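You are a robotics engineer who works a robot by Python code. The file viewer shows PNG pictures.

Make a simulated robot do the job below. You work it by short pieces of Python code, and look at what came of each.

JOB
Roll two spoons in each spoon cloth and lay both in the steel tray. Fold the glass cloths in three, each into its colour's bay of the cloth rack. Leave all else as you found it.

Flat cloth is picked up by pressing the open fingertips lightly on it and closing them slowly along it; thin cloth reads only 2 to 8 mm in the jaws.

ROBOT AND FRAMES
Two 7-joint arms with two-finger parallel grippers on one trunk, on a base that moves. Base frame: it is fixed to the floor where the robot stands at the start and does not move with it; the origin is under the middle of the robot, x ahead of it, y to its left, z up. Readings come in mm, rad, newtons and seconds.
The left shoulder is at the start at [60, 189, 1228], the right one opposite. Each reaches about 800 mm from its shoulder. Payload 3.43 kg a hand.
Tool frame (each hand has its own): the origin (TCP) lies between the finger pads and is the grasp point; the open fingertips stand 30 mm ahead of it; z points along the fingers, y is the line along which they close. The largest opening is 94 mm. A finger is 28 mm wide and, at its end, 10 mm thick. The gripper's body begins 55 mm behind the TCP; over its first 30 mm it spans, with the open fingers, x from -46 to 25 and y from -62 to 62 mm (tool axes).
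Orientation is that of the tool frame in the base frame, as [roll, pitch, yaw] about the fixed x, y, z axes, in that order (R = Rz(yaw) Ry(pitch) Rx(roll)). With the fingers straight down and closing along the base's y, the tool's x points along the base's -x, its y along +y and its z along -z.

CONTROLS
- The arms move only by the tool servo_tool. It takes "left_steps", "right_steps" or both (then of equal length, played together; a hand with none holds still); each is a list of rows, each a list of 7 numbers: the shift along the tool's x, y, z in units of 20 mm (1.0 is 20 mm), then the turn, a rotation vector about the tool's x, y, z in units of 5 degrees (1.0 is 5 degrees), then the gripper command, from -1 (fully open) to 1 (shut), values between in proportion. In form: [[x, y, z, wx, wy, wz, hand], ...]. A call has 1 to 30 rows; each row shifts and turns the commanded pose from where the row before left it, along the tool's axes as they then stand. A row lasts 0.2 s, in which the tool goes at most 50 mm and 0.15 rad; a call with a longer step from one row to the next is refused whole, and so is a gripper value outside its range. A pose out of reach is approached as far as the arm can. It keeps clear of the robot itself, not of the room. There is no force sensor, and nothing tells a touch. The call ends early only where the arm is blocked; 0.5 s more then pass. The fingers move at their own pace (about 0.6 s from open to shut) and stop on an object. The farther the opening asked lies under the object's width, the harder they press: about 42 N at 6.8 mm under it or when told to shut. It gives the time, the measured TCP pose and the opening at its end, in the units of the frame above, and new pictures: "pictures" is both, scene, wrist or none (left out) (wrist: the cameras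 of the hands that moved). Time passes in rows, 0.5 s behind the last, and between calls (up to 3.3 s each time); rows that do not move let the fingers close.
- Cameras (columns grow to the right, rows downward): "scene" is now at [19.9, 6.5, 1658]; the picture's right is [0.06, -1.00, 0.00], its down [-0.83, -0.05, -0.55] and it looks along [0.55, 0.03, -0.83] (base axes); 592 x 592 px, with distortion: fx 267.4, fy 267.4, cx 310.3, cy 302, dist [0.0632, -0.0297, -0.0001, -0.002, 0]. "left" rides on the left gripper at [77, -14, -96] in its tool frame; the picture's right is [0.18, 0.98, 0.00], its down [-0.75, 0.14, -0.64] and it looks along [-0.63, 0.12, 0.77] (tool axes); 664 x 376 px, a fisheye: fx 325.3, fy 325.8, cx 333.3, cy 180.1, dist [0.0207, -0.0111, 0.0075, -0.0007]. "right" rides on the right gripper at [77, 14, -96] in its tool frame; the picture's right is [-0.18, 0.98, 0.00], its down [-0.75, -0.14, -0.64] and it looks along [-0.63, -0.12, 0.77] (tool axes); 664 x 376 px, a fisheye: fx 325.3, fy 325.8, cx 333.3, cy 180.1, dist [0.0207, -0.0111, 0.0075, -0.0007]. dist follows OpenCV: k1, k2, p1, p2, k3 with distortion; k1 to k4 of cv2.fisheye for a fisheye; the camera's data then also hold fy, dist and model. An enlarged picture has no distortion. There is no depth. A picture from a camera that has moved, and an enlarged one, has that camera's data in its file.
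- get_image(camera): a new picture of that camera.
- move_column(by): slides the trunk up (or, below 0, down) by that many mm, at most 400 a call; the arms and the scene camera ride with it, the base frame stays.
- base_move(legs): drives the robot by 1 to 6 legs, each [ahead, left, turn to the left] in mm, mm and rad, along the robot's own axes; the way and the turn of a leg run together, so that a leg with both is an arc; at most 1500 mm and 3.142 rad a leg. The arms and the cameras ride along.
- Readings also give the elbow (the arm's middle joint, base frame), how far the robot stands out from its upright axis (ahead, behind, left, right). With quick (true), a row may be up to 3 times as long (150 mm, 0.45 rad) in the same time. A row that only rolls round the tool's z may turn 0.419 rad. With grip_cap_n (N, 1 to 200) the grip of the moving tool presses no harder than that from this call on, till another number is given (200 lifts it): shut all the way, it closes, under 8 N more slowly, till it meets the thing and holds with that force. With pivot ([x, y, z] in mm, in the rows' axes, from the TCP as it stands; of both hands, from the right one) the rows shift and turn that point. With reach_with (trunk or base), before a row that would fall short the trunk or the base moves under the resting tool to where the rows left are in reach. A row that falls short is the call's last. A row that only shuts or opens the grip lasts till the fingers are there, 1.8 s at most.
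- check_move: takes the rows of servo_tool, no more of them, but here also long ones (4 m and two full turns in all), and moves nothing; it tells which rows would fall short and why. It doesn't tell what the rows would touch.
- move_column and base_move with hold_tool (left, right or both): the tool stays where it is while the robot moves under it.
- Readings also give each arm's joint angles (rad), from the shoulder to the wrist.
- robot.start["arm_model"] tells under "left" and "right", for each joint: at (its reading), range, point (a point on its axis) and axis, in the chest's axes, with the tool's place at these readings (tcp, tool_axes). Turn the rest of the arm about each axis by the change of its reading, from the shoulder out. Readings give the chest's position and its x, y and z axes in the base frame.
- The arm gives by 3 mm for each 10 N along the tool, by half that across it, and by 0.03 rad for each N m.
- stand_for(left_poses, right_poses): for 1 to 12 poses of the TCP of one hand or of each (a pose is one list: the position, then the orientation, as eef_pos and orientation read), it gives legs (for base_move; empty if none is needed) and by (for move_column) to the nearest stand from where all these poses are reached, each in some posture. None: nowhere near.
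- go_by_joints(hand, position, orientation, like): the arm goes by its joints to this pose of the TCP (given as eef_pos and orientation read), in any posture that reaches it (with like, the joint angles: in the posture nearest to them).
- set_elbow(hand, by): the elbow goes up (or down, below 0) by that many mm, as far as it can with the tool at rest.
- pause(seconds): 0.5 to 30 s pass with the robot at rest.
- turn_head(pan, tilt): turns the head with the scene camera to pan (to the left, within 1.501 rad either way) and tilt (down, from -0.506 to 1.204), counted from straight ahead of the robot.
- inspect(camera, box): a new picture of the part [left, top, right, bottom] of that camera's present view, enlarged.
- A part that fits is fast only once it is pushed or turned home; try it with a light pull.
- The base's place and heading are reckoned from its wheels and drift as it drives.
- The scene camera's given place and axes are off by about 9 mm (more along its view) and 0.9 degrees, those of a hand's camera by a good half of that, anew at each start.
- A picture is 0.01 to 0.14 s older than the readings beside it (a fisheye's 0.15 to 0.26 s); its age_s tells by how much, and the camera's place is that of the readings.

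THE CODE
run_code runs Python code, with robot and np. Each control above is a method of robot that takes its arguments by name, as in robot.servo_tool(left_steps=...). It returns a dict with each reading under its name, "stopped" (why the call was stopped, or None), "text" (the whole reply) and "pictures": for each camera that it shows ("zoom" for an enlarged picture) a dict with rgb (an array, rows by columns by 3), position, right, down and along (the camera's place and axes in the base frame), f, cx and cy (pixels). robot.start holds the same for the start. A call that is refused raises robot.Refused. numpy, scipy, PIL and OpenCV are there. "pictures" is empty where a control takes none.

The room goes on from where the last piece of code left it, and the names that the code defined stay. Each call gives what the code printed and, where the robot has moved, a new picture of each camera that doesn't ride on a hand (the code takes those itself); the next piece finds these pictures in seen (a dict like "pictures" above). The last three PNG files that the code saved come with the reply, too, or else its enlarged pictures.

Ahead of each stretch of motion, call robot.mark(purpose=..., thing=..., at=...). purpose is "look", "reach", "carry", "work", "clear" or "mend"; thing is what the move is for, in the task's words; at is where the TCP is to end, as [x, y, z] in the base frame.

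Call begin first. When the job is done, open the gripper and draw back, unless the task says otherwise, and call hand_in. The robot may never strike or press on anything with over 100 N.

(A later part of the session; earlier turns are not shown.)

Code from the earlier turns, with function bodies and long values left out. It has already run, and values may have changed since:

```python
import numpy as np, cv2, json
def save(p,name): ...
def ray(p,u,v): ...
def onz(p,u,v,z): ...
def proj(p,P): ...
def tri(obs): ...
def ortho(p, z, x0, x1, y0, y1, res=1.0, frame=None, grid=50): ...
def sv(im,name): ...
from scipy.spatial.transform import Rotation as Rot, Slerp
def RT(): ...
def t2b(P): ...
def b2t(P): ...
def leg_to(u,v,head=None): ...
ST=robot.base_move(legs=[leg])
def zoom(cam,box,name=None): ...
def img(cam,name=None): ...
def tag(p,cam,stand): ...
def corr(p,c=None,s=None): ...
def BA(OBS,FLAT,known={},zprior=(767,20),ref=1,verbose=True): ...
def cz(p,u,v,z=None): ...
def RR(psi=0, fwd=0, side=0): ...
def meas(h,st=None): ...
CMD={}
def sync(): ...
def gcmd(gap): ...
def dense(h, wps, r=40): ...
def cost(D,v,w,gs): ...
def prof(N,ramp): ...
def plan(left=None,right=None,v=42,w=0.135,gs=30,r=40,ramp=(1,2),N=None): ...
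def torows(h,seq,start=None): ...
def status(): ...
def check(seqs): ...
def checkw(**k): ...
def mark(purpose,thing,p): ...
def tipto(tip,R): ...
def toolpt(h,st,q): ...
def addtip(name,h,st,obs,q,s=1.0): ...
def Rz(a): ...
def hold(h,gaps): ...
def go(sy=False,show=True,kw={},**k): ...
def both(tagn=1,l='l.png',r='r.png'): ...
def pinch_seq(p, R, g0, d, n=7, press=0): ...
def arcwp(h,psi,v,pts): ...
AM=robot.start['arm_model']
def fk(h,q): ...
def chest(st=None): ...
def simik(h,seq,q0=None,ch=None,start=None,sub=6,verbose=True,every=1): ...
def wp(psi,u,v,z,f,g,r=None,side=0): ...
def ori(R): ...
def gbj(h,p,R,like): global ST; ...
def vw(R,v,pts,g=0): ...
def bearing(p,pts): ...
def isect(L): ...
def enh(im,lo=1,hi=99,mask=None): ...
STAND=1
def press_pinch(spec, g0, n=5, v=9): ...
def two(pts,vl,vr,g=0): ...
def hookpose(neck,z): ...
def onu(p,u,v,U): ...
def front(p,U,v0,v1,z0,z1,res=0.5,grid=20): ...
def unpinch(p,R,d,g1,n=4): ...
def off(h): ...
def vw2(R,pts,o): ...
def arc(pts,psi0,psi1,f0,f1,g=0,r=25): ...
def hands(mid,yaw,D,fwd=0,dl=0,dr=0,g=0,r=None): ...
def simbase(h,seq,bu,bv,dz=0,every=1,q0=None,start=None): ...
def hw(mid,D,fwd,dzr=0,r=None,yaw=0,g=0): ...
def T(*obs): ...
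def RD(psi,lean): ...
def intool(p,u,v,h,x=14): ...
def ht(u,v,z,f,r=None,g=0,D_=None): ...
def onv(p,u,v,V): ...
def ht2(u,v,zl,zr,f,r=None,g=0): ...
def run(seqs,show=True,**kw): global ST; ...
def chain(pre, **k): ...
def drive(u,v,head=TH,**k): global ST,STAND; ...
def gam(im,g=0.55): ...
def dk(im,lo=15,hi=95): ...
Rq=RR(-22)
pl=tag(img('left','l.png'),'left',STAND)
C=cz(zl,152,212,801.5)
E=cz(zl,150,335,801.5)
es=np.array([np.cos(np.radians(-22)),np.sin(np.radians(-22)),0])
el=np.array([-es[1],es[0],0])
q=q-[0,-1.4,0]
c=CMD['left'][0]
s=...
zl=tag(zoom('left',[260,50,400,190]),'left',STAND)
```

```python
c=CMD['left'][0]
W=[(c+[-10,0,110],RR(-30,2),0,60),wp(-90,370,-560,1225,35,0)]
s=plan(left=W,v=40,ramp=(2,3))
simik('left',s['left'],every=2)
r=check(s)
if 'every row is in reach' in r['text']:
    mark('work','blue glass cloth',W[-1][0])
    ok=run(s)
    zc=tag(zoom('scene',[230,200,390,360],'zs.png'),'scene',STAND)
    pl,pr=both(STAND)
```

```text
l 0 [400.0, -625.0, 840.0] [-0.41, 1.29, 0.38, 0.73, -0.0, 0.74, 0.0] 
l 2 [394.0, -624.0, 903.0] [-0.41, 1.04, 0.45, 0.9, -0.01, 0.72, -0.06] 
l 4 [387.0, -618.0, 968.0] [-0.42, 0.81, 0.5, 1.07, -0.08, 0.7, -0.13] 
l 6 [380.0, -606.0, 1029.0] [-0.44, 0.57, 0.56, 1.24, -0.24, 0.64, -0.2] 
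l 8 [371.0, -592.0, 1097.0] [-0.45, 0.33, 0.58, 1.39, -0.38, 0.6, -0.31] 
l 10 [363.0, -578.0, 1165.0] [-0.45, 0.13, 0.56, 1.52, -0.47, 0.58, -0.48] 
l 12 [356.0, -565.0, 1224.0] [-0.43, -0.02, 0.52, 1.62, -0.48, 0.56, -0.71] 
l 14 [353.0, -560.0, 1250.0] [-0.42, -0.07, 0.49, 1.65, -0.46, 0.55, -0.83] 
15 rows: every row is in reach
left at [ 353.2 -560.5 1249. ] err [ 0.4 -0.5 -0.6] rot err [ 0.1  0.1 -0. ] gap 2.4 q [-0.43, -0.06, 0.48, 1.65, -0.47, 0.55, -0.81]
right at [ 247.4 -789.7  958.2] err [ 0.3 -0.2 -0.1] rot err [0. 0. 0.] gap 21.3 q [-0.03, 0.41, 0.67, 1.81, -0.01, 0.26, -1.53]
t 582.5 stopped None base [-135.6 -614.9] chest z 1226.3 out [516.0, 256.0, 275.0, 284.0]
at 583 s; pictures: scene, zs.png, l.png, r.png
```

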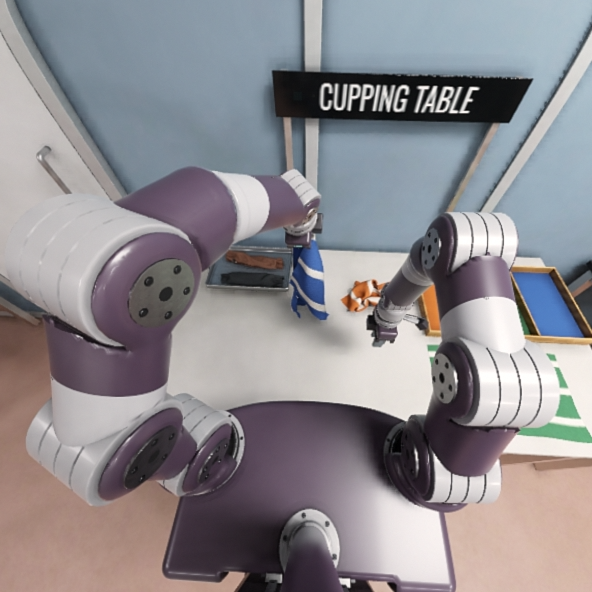

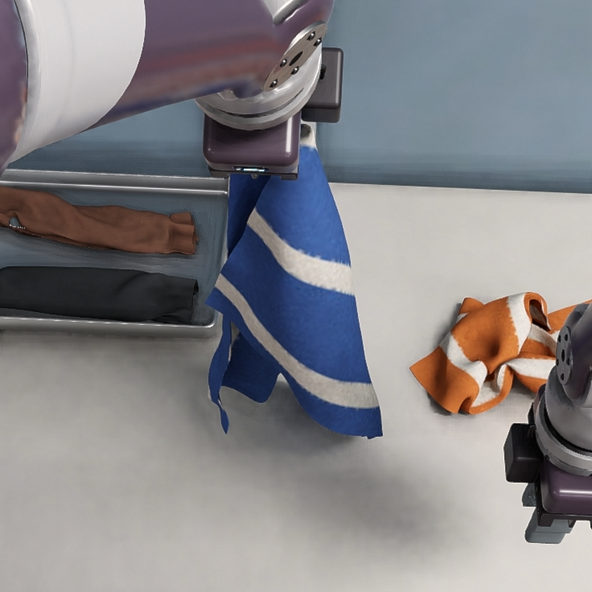

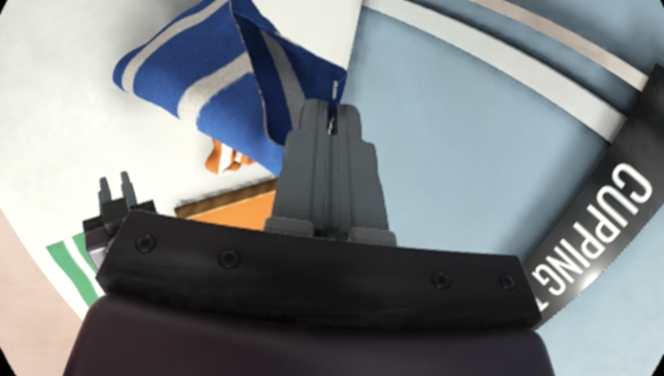

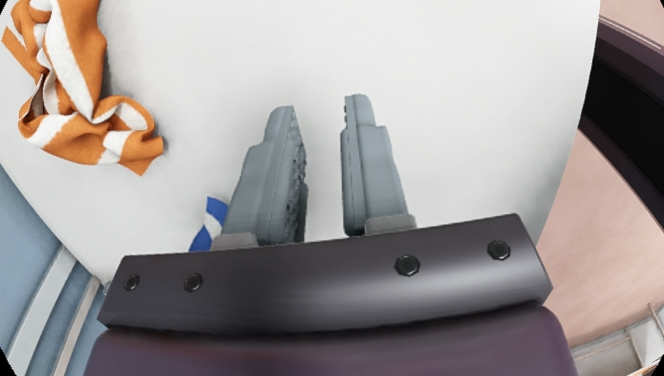

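```python
zl=tag(zoom('left',[100,0,260,160]),'left',STAND); sv(gam(zl['rgb'],0.7),'zl.png')
zs=tag(zoom('scene',[290,275,345,330]),'scene',STAND); sv(gam(zs['rgb'],0.8),'zs.png')
```

```text
at 586 s; pictures: zl.png, zs.png
```

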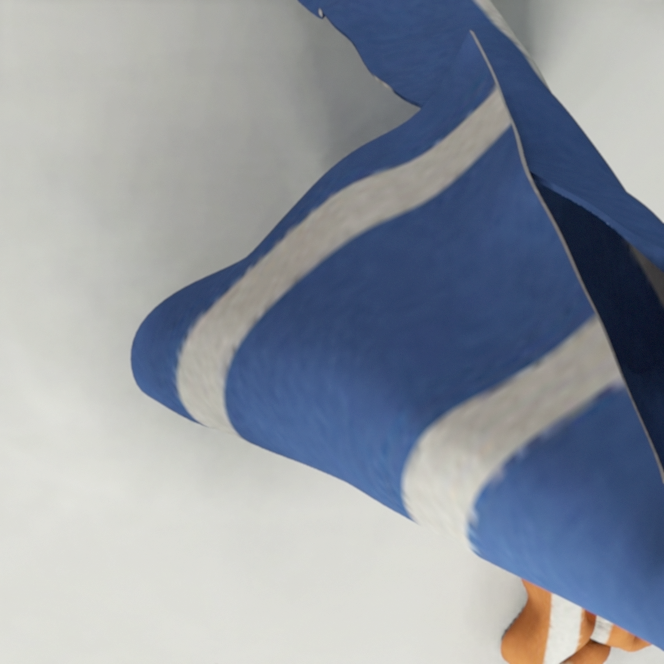

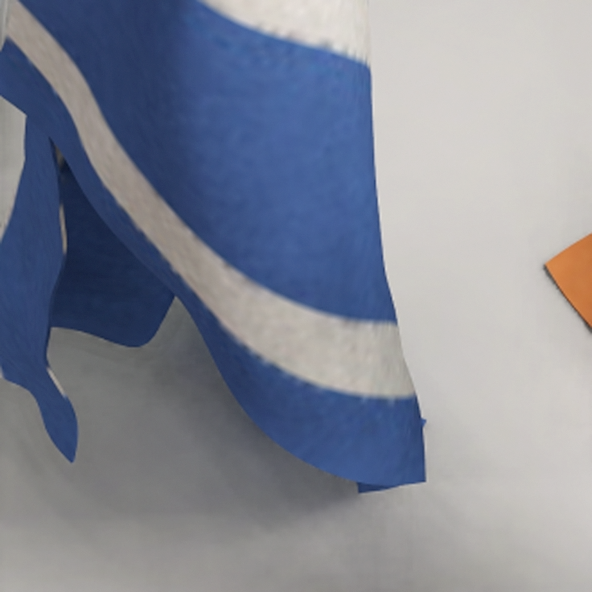

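```python
zs2=tag(zoom('scene',[278,240,328,300]),'scene',STAND); sv(gam(zs2['rgb'],0.8),'zs.png')
print('B',T((zc,207,301),(zl,472,30)))
print('stripe3 out',T((zc,215,286),(zl,499,88)),'in',T((zc,221,275),(zl,513,122)))
print('stripe2 out',T((zc,247,222),(zl,597,316)),'in',T((zc,255,207),(zl,623,382)))
print('right low',T((zc,382,436),(zl,135,375)))
print('cam',b2t(corr(zl)['position']),b2t(corr(zc)['position']))
```

```text
B (array([ 364.2, -513.2, 1053.9]), [2.3, 2.3])
stripe3 out (array([ 362.9, -521. , 1075.4]), [2.5, 2.5]) in (array([ 361.6, -525.7, 1090.1]), [1.6, 1.6])
stripe2 out (array([ 356.1, -546.3, 1155.1]), [0.2, 0.2]) in (array([ 354.4, -552.2, 1172.1]), [0.5, 0.5])
right low (array([ 282.9, -642.4,  978.6]), [16.6, 16.6])
cam [ 289.2 -483.9 1323.8] [-115.3 -602.8 1675.7]
at 586 s; pictures: zs.png
```

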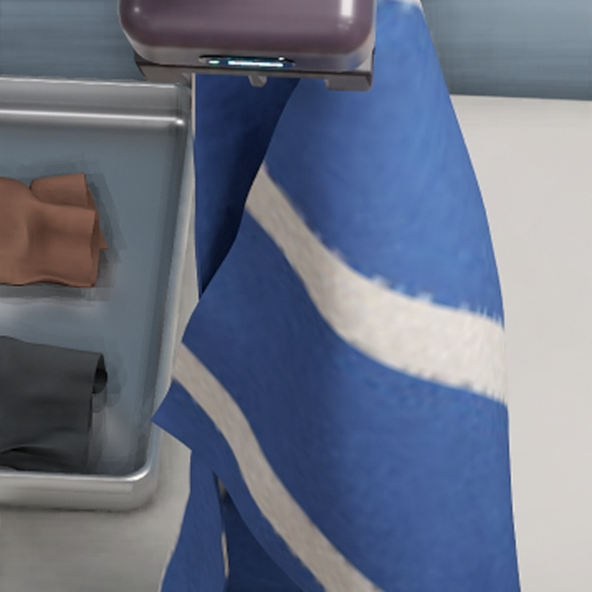

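```python
print(AM['left']['range'])
W=[wp(-30,370,-560,1245,37,0,0),wp(30,370,-560,1260,39,0,0),wp(85,370,-560,1270,40,0)]
RB=RD(45,70); Bexp=np.array([376,-607,1098.])
WR=[(np.array([240,-780,1010.]),RD(70,25),40,40),(tipto(Bexp-RB[:,2]*120+[0,0,-20],RB),RB,40)]
s=plan(left=W,right=WR,v=40,w=0.14,ramp=(2,3))
for h in s: simik(h,s[h],every=3)
r=check(s)
```

```text
[[-2.25147, 2.25147], [-0.31416, 2.70526], [-0.45379, 1.65806], [0.03491, 2.56563], [-2.86234, 2.86234], [-2.00713, 0.95993], [-3.00197, 3.00197]]
l 0 [353.0, -560.0, 1250.0] [-0.42, -0.07, 0.48, 1.65, -0.46, 0.55, -0.78] 
l 3 [352.0, -560.0, 1257.0] [-0.42, -0.1, 0.51, 1.63, -0.45, 0.56, -0.43] 
l 6 [352.0, -560.0, 1265.0] [-0.42, -0.13, 0.54, 1.6, -0.46, 0.57, -0.02] 
l 9 [352.0, -560.0, 1271.0] [-0.43, -0.16, 0.58, 1.57, -0.46, 0.59, 0.39] 
l 12 [351.0, -560.0, 1277.0] [-0.43, -0.19, 0.62, 1.55, -0.46, 0.59, 0.79] 
l 15 [351.0, -560.0, 1283.0] [-0.43, -0.22, 0.66, 1.52, -0.47, 0.61, 1.21] 
l 18 [351.0, -560.0, 1287.0] [-0.43, -0.25, 0.7, 1.48, -0.47, 0.62, 1.61] 
l 21 [351.0, -560.0, 1291.0] [-0.44, -0.28, 0.74, 1.45, -0.47, 0.63, 2.01] 
l 24 [351.0, -560.0, 1293.0] [-0.44, -0.29, 0.76, 1.43, -0.47, 0.64, 2.21] 
r 0 [247.0, -789.0, 960.0] [-0.02, 0.4, 0.67, 1.81, 0.05, 0.26, -1.59] 
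r 3 [245.0, -786.0, 976.0] [0.05, 0.28, 0.78, 1.78, 0.5, 0.31, -1.98] 
r 6 [243.0, -781.0, 996.0] [0.13, 0.14, 0.91, 1.74, 0.8, 0.42, -2.2] 
r 9 [245.0, -772.0, 1019.0] [0.19, 0.02, 0.99, 1.74, 1.01, 0.54, -2.32] 
r 12 [249.0, -762.0, 1039.0] [0.25, -0.11, 1.11, 1.73, 1.25, 0.64, -2.5] 
r 15 [257.0, -746.0, 1065.0] [0.27, -0.22, 1.2, 1.74, 1.46, 0.75, -2.6] 
r 18 [264.0, -731.0, 1090.0] [0.26, -0.29, 1.25, 1.78, 1.68, 0.86, -2.69] 
r 21 [272.0, -715.0, 1116.0] [0.23, -0.31, 1.42, 1.7, 1.83, 0.94, -2.65] 44.0 mm 8.2 deg
r 24 [276.0, -707.0, 1129.0] [0.14, -0.31, 1.18, 1.9, 2.09, 0.94, -2.78] 14.9 mm 4.3 deg
25 rows: right hand would fall short: row 23 (row 23: joint 2, 6 at its end (1 is at the shoulder); short by 8.0 mm and 0.07 rad; another posture of the arm reaches the last pose; with reach_with the robot looks for a place from which the rows are in reach)
at 586 s; pictures: scene
```

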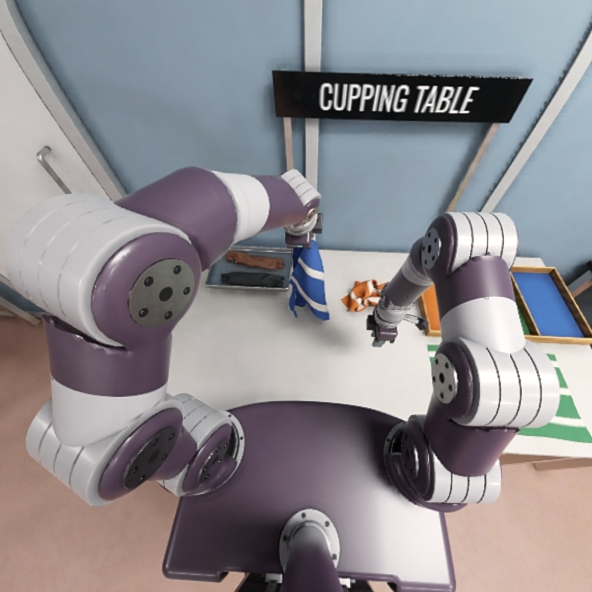

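```python
def shoulder(h,ch=None):
    cp,cR=chest() if ch is None else ch
    return cp+cR@np.array(AM[h]['point'][0])
def RP(h,tip,lean,psi,ch=None):
    d=np.array(tip,float)-shoulder(h,ch); a=np.degrees(np.arctan2(d[1],d[0]))
    return Rot.from_euler('z',a,degrees=True).as_matrix()@RR(psi-a,lean)
def pw(h,pts,n=6,ch=None):
    # pts: [(u,v,z,lean,psi,gap)], first one is the start; dense waypoints with the lean kept in the arm's plane
    out=[]
    for a,b in zip(pts[:-1],pts[1:]):
        for f in np.linspace(0,1,n+1)[1:]:
            x=np.array(a,float)*(1-f)+np.array(b,float)*f; R=RP(h,x[:3],x[3],x[4],ch); out.append((tipto(x[:3],R),R,x[5],25))
    return out
def tips(h): p,R=CMD[h]; return p+R[:,2]*30
def column(by,**k):
    global ST
    ST=robot.move_column(by=by,**k)
    if ST['stopped']: print(ST['text'])
    sync(); status()
print(shoulder('left'),shoulder('right'))
mark('work','blue glass cloth',[353,-560,1370])
column(120)
tl,tr=tips('left'),tips('right'); print(tl,tr)
W=[wp(-35,370,-560,1328,33,0,0),wp(20,370,-560,1310,31,0,0),wp(75,370,-560,1295,30,0)]
WR=pw('right',[(*tr,0,90,22),(262,-760,1060,35,60,35),(285,-690,1085,72,18,45)])
s=plan(left=W,right=WR,v=40,w=0.14,ramp=(2,3))
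for h in s: simik(h,s[h],every=3)
r=check(s)
```

```text
[ -75.7 -422.8 1127. ] [ -74.5 -800.4 1126.5]
left at [ 355.2 -559.6 1367.7] err [0. 0. 0.] rot err [0. 0. 0.] gap 2.4 q [-0.42, -0.06, 0.48, 1.65, -0.47, 0.55, -0.82]
right at [ 248.3 -788.4 1076.4] err [0. 0. 0.] rot err [0. 0. 0.] gap 21.3 q [-0.03, 0.41, 0.66, 1.81, -0.02, 0.26, -1.52]
t 587.8 stopped None base [-135.6 -614.9] chest z 1346.0 out [517.0, 256.0, 275.0, 284.0]
[ 372.3 -559.6 1343.1] [ 248.2 -788.5 1046.4]
l 0 [355.0, -560.0, 1367.0] [-0.42, -0.06, 0.48, 1.65, -0.46, 0.55, -0.79] 
l 3 [355.0, -560.0, 1362.0] [-0.42, -0.07, 0.52, 1.62, -0.45, 0.56, -0.44] 
l 6 [354.0, -560.0, 1356.0] [-0.41, -0.08, 0.56, 1.6, -0.43, 0.56, -0.05] 
l 9 [354.0, -560.0, 1349.0] [-0.41, -0.09, 0.6, 1.57, -0.41, 0.56, 0.34] 
l 12 [354.0, -560.0, 1341.0] [-0.41, -0.09, 0.65, 1.54, -0.4, 0.57, 0.73] 
l 15 [355.0, -560.0, 1334.0] [-0.4, -0.1, 0.69, 1.51, -0.38, 0.57, 1.11] 
l 18 [355.0, -560.0, 1328.0] [-0.4, -0.11, 0.73, 1.48, -0.38, 0.57, 1.51] 
l 21 [355.0, -560.0, 1323.0] [-0.4, -0.12, 0.77, 1.46, -0.37, 0.57, 1.87] 
l 23 [355.0, -560.0, 1321.0] [-0.4, -0.12, 0.78, 1.45, -0.36, 0.57, 1.97] 
r 0 [248.0, -787.0, 1077.0] [-0.04, 0.41, 0.67, 1.82, -0.01, 0.22, -1.51] 
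r 3 [247.0, -780.0, 1080.0] [-0.06, 0.3, 0.78, 1.9, 0.03, -0.03, -1.37] 
r 6 [246.0, -771.0, 1083.0] [-0.09, 0.22, 0.89, 1.97, 0.0, -0.33, -1.15] 
r 9 [245.0, -763.0, 1084.0] [-0.11, 0.18, 1.01, 2.0, -0.0, -0.64, -0.96] 
r 12 [247.0, -748.0, 1087.0] [-0.16, 0.19, 1.12, 1.98, -0.0, -0.9, -0.73] 
r 15 [250.0, -732.0, 1090.0] [-0.2, 0.21, 1.23, 1.92, -0.0, -1.14, -0.5] 
r 18 [253.0, -716.0, 1092.0] [-0.24, 0.27, 1.33, 1.82, -0.0, -1.36, -0.27] 
r 21 [257.0, -702.0, 1094.0] [-0.28, 0.34, 1.41, 1.7, -0.0, -1.53, -0.07] 
r 23 [258.0, -698.0, 1094.0] [-0.29, 0.37, 1.43, 1.67, -0.0, -1.57, -0.02] 
24 rows: every row is in reach
at 588 s; pictures: scene
```

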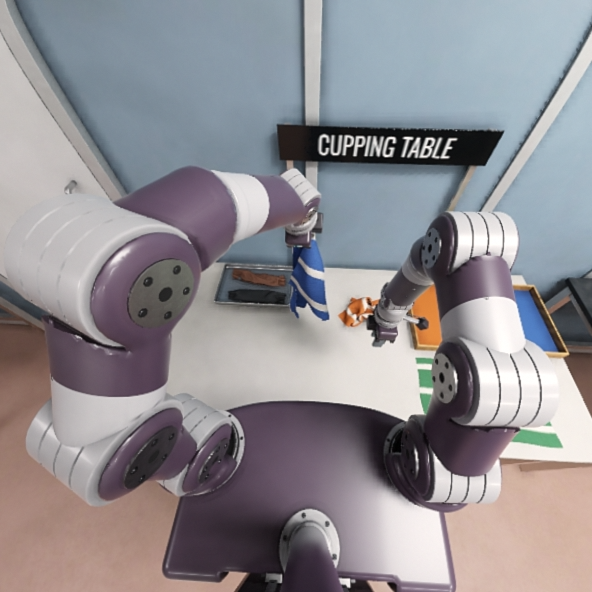

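```python
mark('reach','blue glass cloth',WR[-1][0])
ok=run(s)
ST=robot.pause(seconds=1.0)
zc=tag(zoom('scene',[240,215,390,365],'zs.png'),'scene',STAND)
pl,pr=both(STAND)
```

```text
left at [ 353.1 -560.6 1322.1] err [-1.9 -0.6  1.1] rot err [-0.1  0.2 -0.2] gap 2.4 q [-0.4, -0.12, 0.76, 1.47, -0.36, 0.57, 1.96]
right at [ 256.7 -699.  1096.4] err [-1.  -0.6  2.1] rot err [-0.   0.2 -0.1] gap 44.1 q [-0.29, 0.35, 1.42, 1.69, -0.0, -1.58, -0.02]
t 593.8 stopped None base [-135.6 -614.9] chest z 1346.5 out [517.0, 256.0, 275.0, 270.0]
at 595 s; pictures: scene, zs.png, l.png, r.png
```

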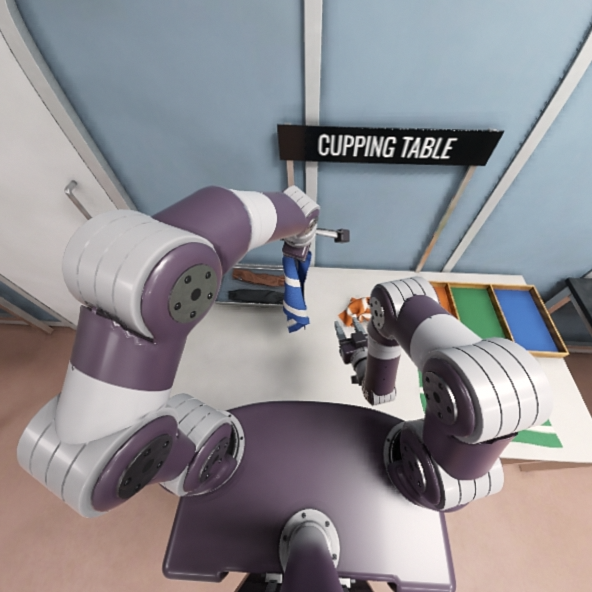

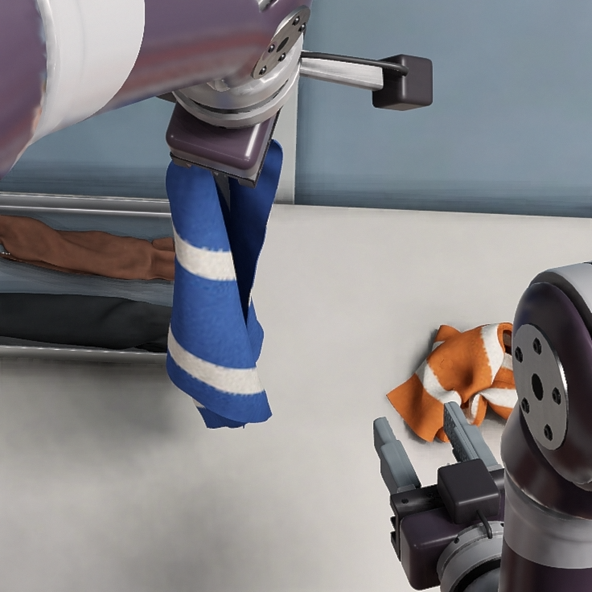

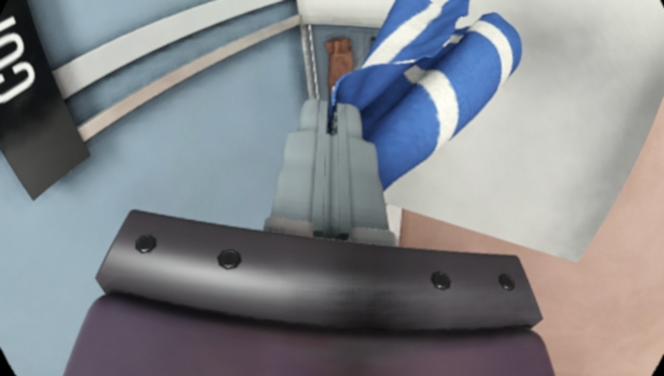

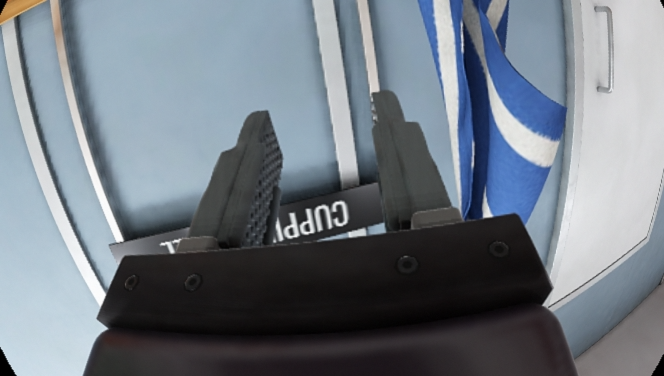

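```python
zs=tag(zoom('scene',[270,270,335,340]),'scene',STAND); sv(gam(zs['rgb'],0.8),'zs.png')
zr=tag(zoom('right',[400,0,620,230]),'right',STAND); sv(gam(zr['rgb'],0.8),'zr.png')
zl=tag(zoom('left',[350,0,540,190]),'left',STAND); sv(gam(zl['rgb'],0.8),'zl.png')
print(T((zc,271,417),(pr,567,107)))
```

```text
(array([ 263.5, -573.6, 1097.7]), [16.7, 16.7])
at 600 s; pictures: zs.png, zr.png, zl.png
```

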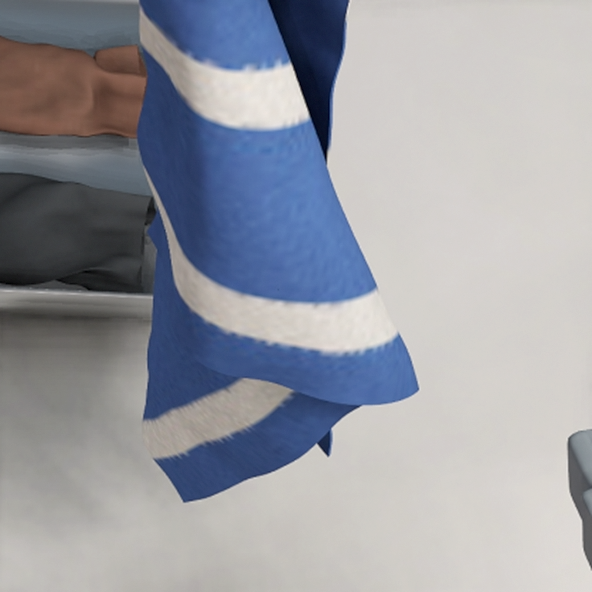

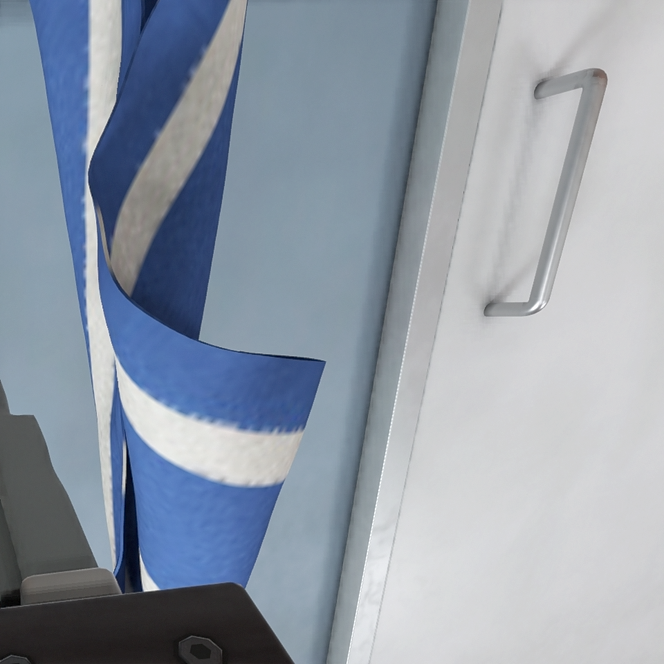

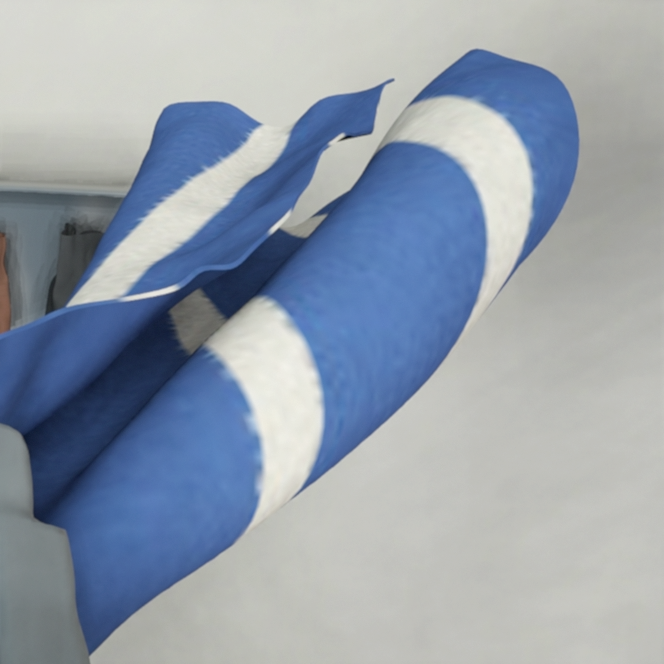

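```python
cp,cR=chest(); dz=68
for tip in [(270,-440,1292),(290,-460,1292),(310,-460,1292)]:
    print(tip)
    st=(CMD['left'][0]+[0,0,dz],CMD['left'][1])
    simik('left',[wp(75,*tip,0,0)[:2],wp(-10,*tip,0,0)[:2],wp(-100,*tip,0,0)[:2]],ch=(cp+[0,0,dz],cR),start=st)
print(ST['trunk travel left (down, up)'])
```

```text
(270, -440, 1292)
l 0 [270.0, -440.0, 1322.0] [-0.05, -0.06, 0.74, 1.59, 0.0, 0.87, 1.36] 
l 1 [270.0, -440.0, 1322.0] [-0.05, -0.06, 0.74, 1.59, 0.0, 0.87, -0.13] 
l 2 [270.0, -440.0, 1322.0] [-0.05, -0.06, 0.74, 1.59, 0.0, 0.87, -1.7] 
(290, -460, 1292)
l 0 [290.0, -460.0, 1322.0] [-0.1, 0.02, 0.71, 1.51, 0.0, 0.9, 1.41] 
l 1 [290.0, -460.0, 1322.0] [-0.1, 0.02, 0.72, 1.51, 0.0, 0.9, -0.07] 
l 2 [290.0, -460.0, 1322.0] [-0.1, 0.02, 0.72, 1.51, 0.0, 0.9, -1.64] 
(310, -460, 1292)
l 0 [310.0, -460.0, 1322.0] [-0.1, 0.09, 0.69, 1.44, 0.0, 0.93, 1.4] 
l 1 [310.0, -460.0, 1322.0] [-0.1, 0.09, 0.69, 1.44, 0.0, 0.93, -0.08] 
l 2 [310.0, -460.0, 1322.0] [-0.1, 0.09, 0.69, 1.44, 0.0, 0.93, -1.65] 
[-919.0, 71.0]
at 600 s; pictures: none, as the robot has not moved
```

```python
import time
status()
```

```text
left at [ 354.3 -560.9 1321.5] err [-0.7 -0.9  0.5] rot err [-0.3  0.1  0.2] gap 2.4 q [-0.41, -0.12, 0.76, 1.46, -0.36, 0.58, 1.98]
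right at [ 256.7 -699.  1096.4] err [-1.  -0.6  2.1] rot err [-0.1  0.3 -0.1] gap 44.1 q [-0.29, 0.35, 1.42, 1.69, -0.0, -1.58, -0.02]
t 594.8 stopped None base [-135.6 -614.9] chest z 1346.5 out [518.0, 256.0, 275.0, 270.0]
at 600 s; pictures: none, as the robot has not moved
```

```python
import inspect as _i
ps=img('scene','s.png'); pl=img('left','l.png'); pr=img('right','r.png')
```

```text
at 604 s; pictures: s.png, l.png, r.png
```

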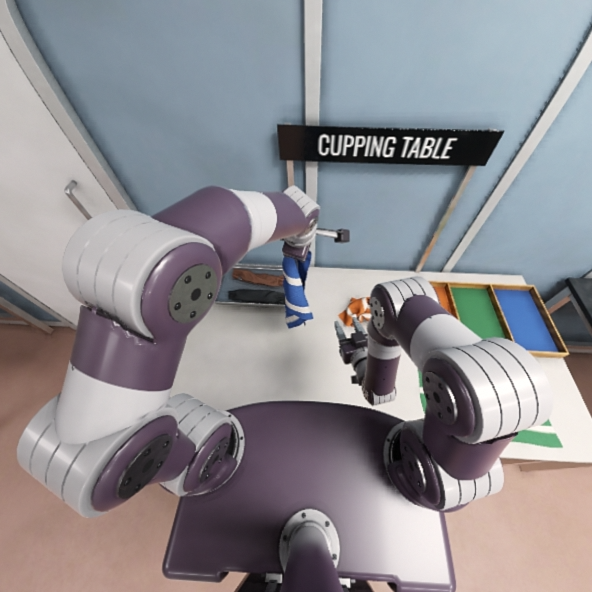

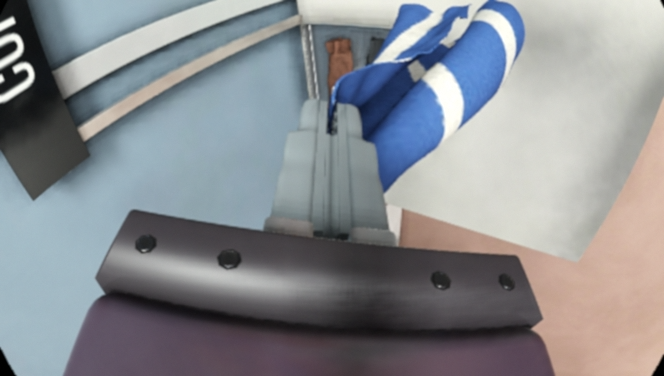

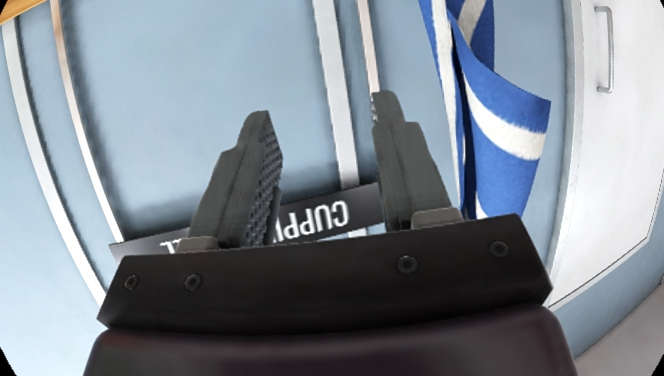

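```python
zs=tag(zoom('scene',[250,225,360,335],'zs.png'),'scene',STAND)
zr=tag(zoom('right',[390,0,610,230],'zr.png'),'right',STAND)
zl=tag(zoom('left',[310,0,550,200],'zl.png'),'left',STAND)
print(zs['rgb'].shape,zr['rgb'].shape,zl['rgb'].shape)
print(tips('left'),tips('right'))
for p in (zs,zr,zl): print(np.round(b2t(corr(p)['position'])))
```

```text
(592, 592, 3) (664, 664, 3) (664, 664, 3)
[ 370. -560. 1295.] [ 285. -690. 1085.]
[-116. -603. 1795.]
[ 138. -719. 1056.]
[ 296. -638. 1402.]
at 605 s; pictures: zs.png, zr.png, zl.png
```

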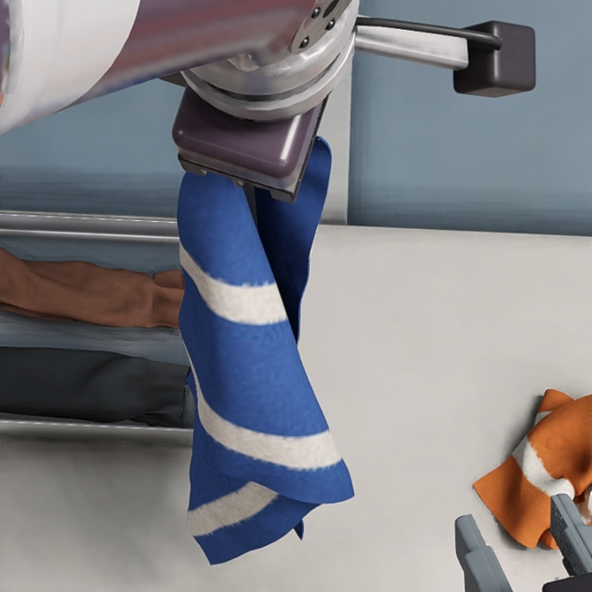

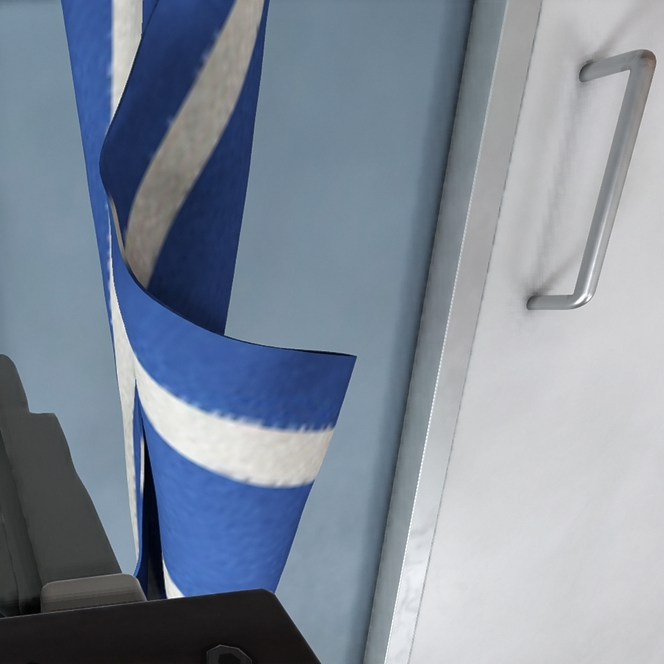

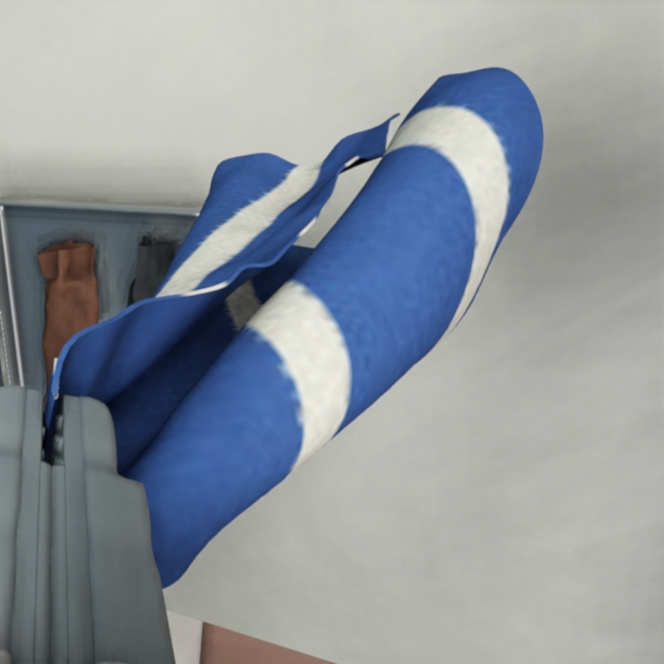

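```python
cp,cR=chest(); ch=(cp+[0,0,68],cR)
stL=(CMD['left'][0]+[0,0,68],CMD['left'][1]); stR=(CMD['right'][0]+[0,0,68],CMD['right'][1])
print(AM['right']['range'], shoulder('right',ch), shoulder('left',ch))
for tipL,lean in (((290,-460,1292),0),((340,-470,1292),6),((380,-480,1292),12)):
    print(tipL,lean)
    seq=pw('left',[(370,-560,1363,30,75,0),(*tipL,lean,40,0),(*tipL,lean,-90,0)],n=3,ch=ch)
    simik('left',seq,ch=ch,start=stL,every=3)
for tipR,lean in (((200,-620,1100),72),((200,-620,1100),60),((260,-560,1100),72),((260,-560,1100),85)):
    print(tipR,lean)
    d=np.array(tipR)-shoulder('right',ch); a=np.degrees(np.arctan2(d[1],d[0]))
    seq=pw('right',[(285,-690,1153,72,18,44),(*tipR,lean,a,44)],n=3,ch=ch)
    q=simik('right',seq,ch=ch,start=stR,every=3)
```

```text
[[-2.25147, 2.25147], [-0.31416, 2.70526], [-0.45379, 1.65806], [0.03491, 2.56563], [-2.86234, 2.86234], [-2.00713, 0.95993], [-3.00197, 3.00197]] [ -74.7 -800.1 1314.7] [ -75.9 -422.5 1315.2]
(290, -460, 1292) 0
l 0 [333.0, -524.0, 1368.0] [-0.25, -0.09, 0.72, 1.53, 0.0, 0.63, 1.35] 
l 3 [290.0, -460.0, 1322.0] [-0.1, 0.02, 0.71, 1.52, 0.0, 0.89, 0.04] 
l 5 [290.0, -460.0, 1322.0] [-0.1, 0.02, 0.71, 1.52, 0.0, 0.89, -1.47] 
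(340, -470, 1292) 6
l 0 [349.0, -527.0, 1367.0] [-0.24, -0.06, 0.72, 1.49, 0.0, 0.6, 1.35] 
l 3 [337.0, -470.0, 1322.0] [-0.12, 0.11, 0.68, 1.41, 0.0, 0.83, 0.05] 
l 5 [337.0, -470.0, 1322.0] [-0.12, 0.11, 0.68, 1.41, 0.0, 0.83, -1.46] 
(380, -480, 1292) 12
l 0 [361.0, -530.0, 1367.0] [-0.24, -0.03, 0.72, 1.47, 0.0, 0.57, 1.35] 
l 3 [374.0, -479.0, 1321.0] [-0.13, 0.18, 0.68, 1.34, 0.0, 0.74, 0.07] 
l 5 [374.0, -479.0, 1321.0] [-0.13, 0.18, 0.68, 1.34, 0.0, 0.74, -1.45] 
(200, -620, 1100) 72
r 0 [230.0, -677.0, 1145.0] [-0.38, 0.44, 1.48, 1.61, -0.0, -1.65, -0.02] 
r 2 [176.0, -636.0, 1109.0] [-0.58, 0.6, 1.57, 1.46, -0.0, -1.75, -0.0] 
(200, -620, 1100) 60
r 0 [231.0, -677.0, 1147.0] [-0.38, 0.39, 1.44, 1.69, 0.0, -1.56, -0.02] 
r 2 [178.0, -634.0, 1115.0] [-0.58, 0.43, 1.45, 1.7, 0.0, -1.48, -0.0] 
(260, -560, 1100) 72
r 0 [251.0, -658.0, 1145.0] [-0.41, 0.45, 1.43, 1.57, -0.0, -1.57, -0.01] 
r 2 [237.0, -577.0, 1109.0] [-0.62, 0.63, 1.38, 1.38, -0.0, -1.51, -0.0] 
(260, -560, 1100) 85
r 0 [250.0, -658.0, 1142.0] [-0.41, 0.52, 1.46, 1.49, -0.0, -1.66, -0.01] 
r 2 [236.0, -577.0, 1103.0] [-0.62, 0.85, 1.43, 1.13, -0.0, -1.75, -0.0]
at 605 s; pictures: none, as the robot has not moved
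```

```python
mark('work','blue glass cloth',[337,-470,1322])
column(68)
tl=tips('left'); tr=tips('right'); print(tl,tr)
L=pw('left',[(*tl,30,75,0),(340,-470,1300,6,60,0),(340,-470,1296,6,-85,0)],n=6)
d=np.array([225,-660,1100])-shoulder('right'); a=np.degrees(np.arctan2(d[1],d[0]))
Rr=pw('right',[(*tr,72,18,44),(225,-660,1100,72,a,50)],n=4)
s=plan(left=L,right=Rr,v=16,w=0.075,ramp=(2,4))
print(len(s['left']))
q=simik('left',s['left'],every=10); q=simik('right',s['right'],every=20)
```

```text
left at [ 355.  -560.5 1390.6] err [0. 0. 0.] rot err [0. 0. 0.] gap 2.4 q [-0.41, -0.11, 0.75, 1.47, -0.36, 0.58, 1.98]
right at [ 256.5 -699.4 1164.6] err [0. 0. 0.] rot err [0. 0. 0.] gap 44.1 q [-0.29, 0.34, 1.44, 1.68, -0.0, -1.57, -0.02]
t 606.2 stopped None base [-135.6 -614.9] chest z 1412.6 out [518.0, 256.0, 275.0, 270.0]
[ 369.9 -560.5 1364.6] [ 283.8 -691.1 1155.3]
45
l 0 [355.0, -557.0, 1389.0] [-0.38, -0.1, 0.74, 1.47, -0.3, 0.57, 1.9] 
l 10 [337.0, -470.0, 1330.0] [-0.12, 0.1, 0.67, 1.4, 0.0, 0.86, 0.99] 
l 20 [337.0, -470.0, 1328.0] [-0.12, 0.1, 0.67, 1.41, 0.0, 0.85, 0.25] 
l 30 [337.0, -470.0, 1327.0] [-0.12, 0.11, 0.68, 1.41, 0.0, 0.85, -0.49] 
l 40 [337.0, -470.0, 1326.0] [-0.12, 0.11, 0.68, 1.41, 0.0, 0.85, -1.22] 
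l 44 [337.0, -470.0, 1326.0] [-0.12, 0.11, 0.68, 1.41, 0.0, 0.85, -1.37] 
r 0 [256.0, -699.0, 1164.0] [-0.29, 0.34, 1.44, 1.68, -0.0, -1.57, -0.02] 
r 20 [229.0, -686.0, 1138.0] [-0.35, 0.45, 1.51, 1.59, -0.0, -1.66, -0.02] 
r 40 [202.0, -673.0, 1112.0] [-0.42, 0.57, 1.57, 1.47, -0.0, -1.73, -0.0] 
r 44 [199.0, -672.0, 1109.0] [-0.43, 0.58, 1.58, 1.46, -0.0, -1.73, -0.0]
at 606 s; pictures: scene
```

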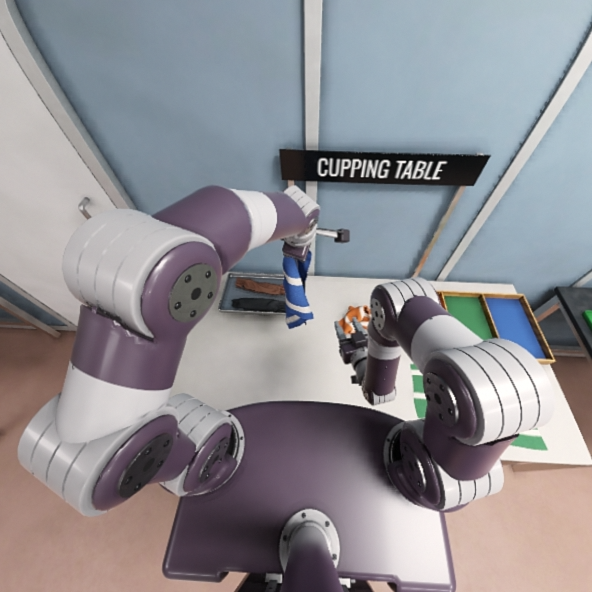

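```python
run(s)
ps=tag(img('scene'),'scene',STAND); pl,pr=both(STAND)
zs=tag(zoom('scene',[190,220,360,390],'zs.png'),'scene',STAND)
```

```text
STOPPED/SHORT: None ht joints allow a turn about the tool's z of: [2.967, -2.967]
trunk travel left (down, up): [-987.0, 3.0]
robot x, y, heading: [339.1, -311.0, 0.345]
stands out: [513.0, 256.0, 263.0, 272.0]
chest position: [339.1, -305.2, 1412.6]
chest axes: [[0.941, 0.3383, -0.0013], [-0.3383, 0.941, -0.0001], [0.0011, 0.0005, 1.0]]
head pan, tilt: [0.063, 0.981]
left at [ 336.  -467.9 1328.2] err [0. 0. 0.] rot err [0. 0. 0.] gap 2.4 q [-0.12, 0.11, 0.65, 1.43, -0.0, 0.84, -0.4]
right at [ 243.8 -692.5 1150.6] err [0. 0. 0.] rot err [0. 0. 0.] gap 48.2 q [-0.33, 0.39, 1.48, 1.63, 0.01, -1.62, -0.02]
t 613.6 stopped None base [-135.6 -614.9] chest z 1412.6 out [513.0, 256.0, 263.0, 272.0]
at 614 s; pictures: scene, l.png, r.png, zs.png
```

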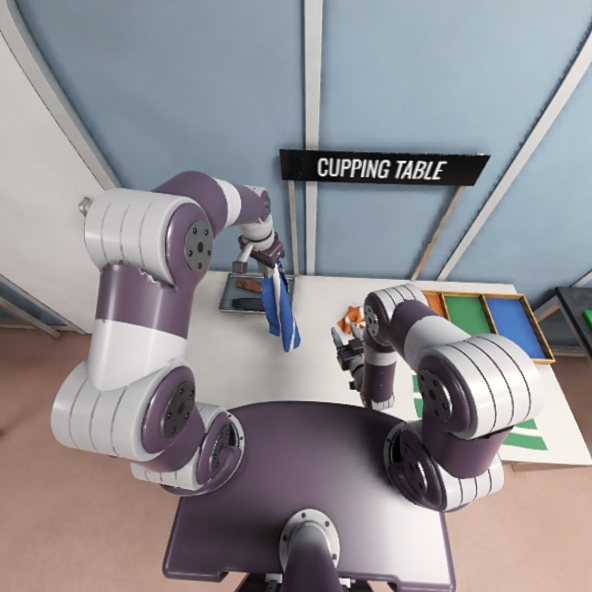

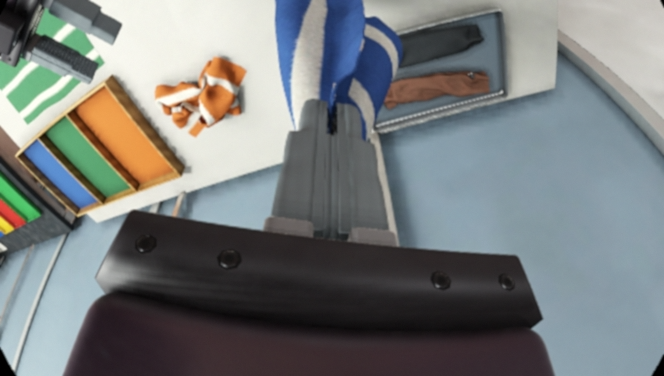

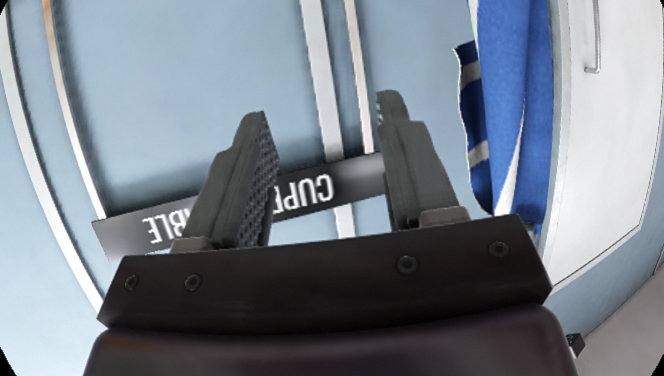

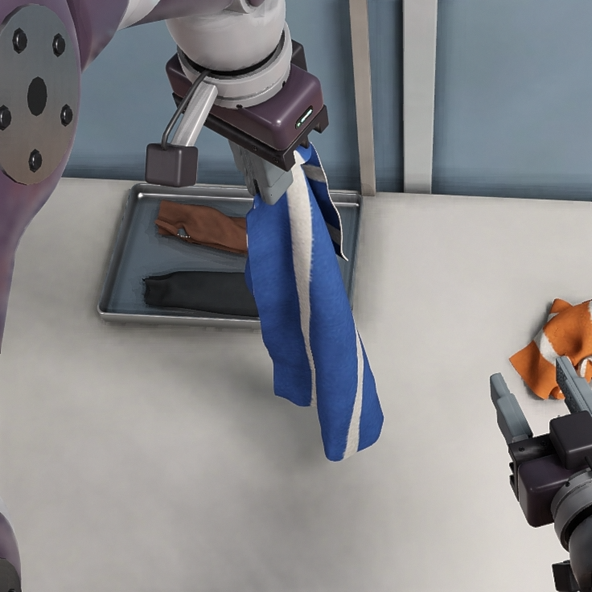

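```python
print(ST['text'])
zr=tag(zoom('right',[400,0,620,220],'zr.png'),'right',STAND)
zs=tag(zoom('scene',[250,245,320,315],'zs.png'),'scene',STAND)
```

```text
time_s: 613.6
left_eef_pos: [734.1, -14.3, 1328.2]
left_orientation: [3.099, 0.093, 2.959]
left_finger_gap: 2.4
left_joint angles: [-0.12, 0.112, 0.649, 1.433, -0.003, 0.843, -0.403]
left_elbow: [478.4, -72.7, 1659.7]
right_eef_pos: [722.5, -256.8, 1150.6]
right_orientation: [-3.082, 1.259, -2.416]
right_finger_gap: 48.2
right_joint angles: [-0.326, 0.394, 1.478, 1.63, 0.009, -1.621, -0.016]
right_elbow: [617.4, -336.4, 1480.2]
left joints allow a turn about the tool's z of: [2.443, -3.316]
right joints allow a turn about the tool's z of: [2.967, -2.967]
trunk travel left (down, up): [-987.0, 3.0]
robot x, y, heading: [339.1, -311.0, 0.345]
stands out: [513.0, 256.0, 263.0, 272.0]
chest position: [339.1, -305.2, 1412.6]
chest axes: [[0.941, 0.3383, -0.0013], [-0.3383, 0.941, -0.0001], [0.0011, 0.0005, 1.0]]
head pan, tilt: [0.063, 0.981]
at 614 s; pictures: zr.png, zs.png
```

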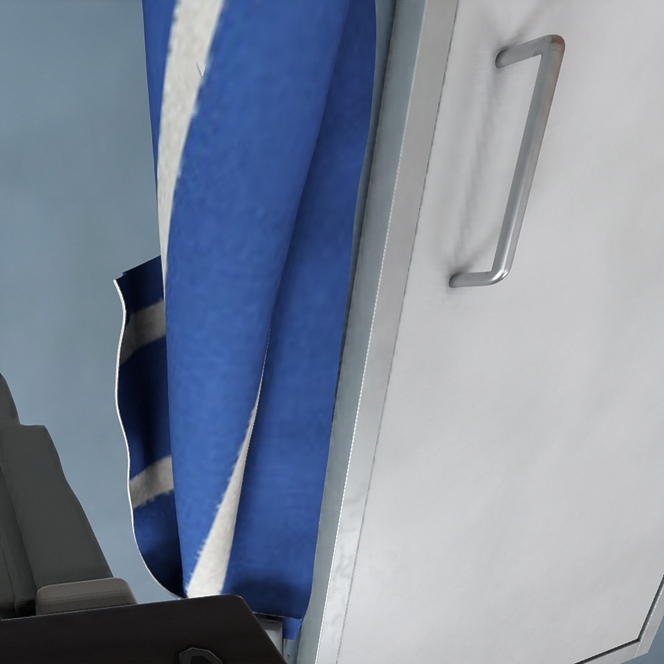

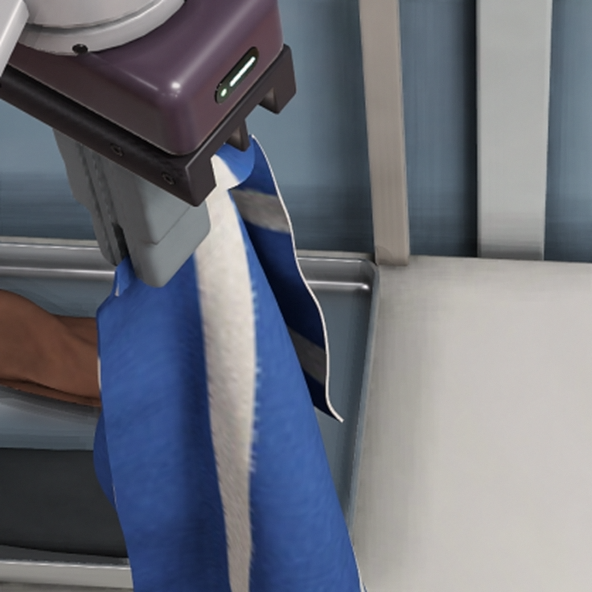

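```python
print('B',T((zs,342,420),(zr,116,280)))
print('s3',T((zs,326,368),(zr,124,330)))
print('s2',T((zs,289,222),(zr,131,497)))
print(tips('left'),tips('right'))
R=CMD['left'][1]; print(np.round(R,2)); print(np.round(RR(-35,6),2))
zl=tag(zoom('left',[240,0,440,200],'zl.png'),'left',STAND)
```

```text
B (array([ 401.9, -513.3, 1117.9]), [0.7, 0.7])
s3 (array([ 406.7, -506.5, 1144.3]), [2.2, 2.2])
s2 (array([ 401.9, -501.2, 1240.3]), [0.5, 0.5])
[ 339.1 -468.2 1298.4] [ 270.9 -683.5 1141.4]
[[-0.9  0.5  0.1]
 [ 0.5  0.9 -0. ]
 [-0.1  0.  -1. ]]
[[-0.8  0.6  0.1]
 [ 0.6  0.8  0. ]
 [-0.1  0.1 -1. ]]
at 614 s; pictures: zl.png
```

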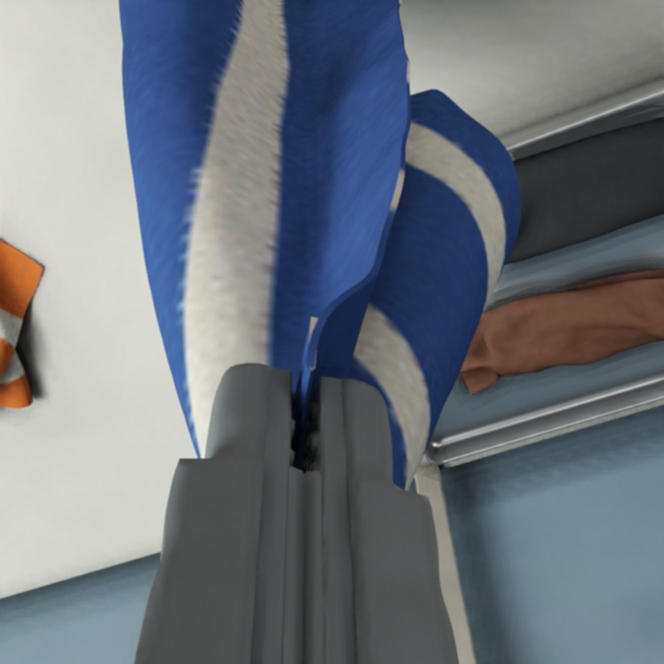

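```python
def rayT(p,x,y):
    q=corr(p); o=b2t(q['position']); X=onz(q,x,y,q['position'][2]-100); d=b2t(X)-o
    # general ray via pinhole for zooms
    dd=q['along']+q['right']*(x-q['cx'])/q['f']+q['down']*(y-q['cy'])/q['f']
    d=b2t(q['position']+dd*100)-o
    return o,d/np.linalg.norm(d)
def ldir(a,b):
    ns=[]
    for p,x0,y0,x1,y1 in (a,b):
        _,d0=rayT(p,x0,y0); _,d1=rayT(p,x1,y1); n=np.cross(d0,d1); ns.append(n/np.linalg.norm(n))
    d=np.cross(*ns); s=np.linalg.norm(d); d/=s
    p,x0,y0,x1,y1=a
    if d@(rayT(p,x1,y1)[1]-rayT(p,x0,y0)[1])<0: d=-d
    return np.round(d,2),'az %.0f el %.0f cond %.2f'%(np.degrees(np.arctan2(d[1],d[0])),np.degrees(np.arcsin(d[2])),s)
print(ldir((zs,342,421,313,404),(zr,116,280,160,257)))
print(ldir((zs,342,420,326,368),(zr,116,280,124,330)))
```

```text
(array([ 0.6,  0.8, -0.1]), 'az 56 el -6 cond 0.99')
(array([-0.2,  0.1,  1. ]), 'az 157 el 80 cond 0.28')
at 614 s; pictures: none, as the robot has not moved
```

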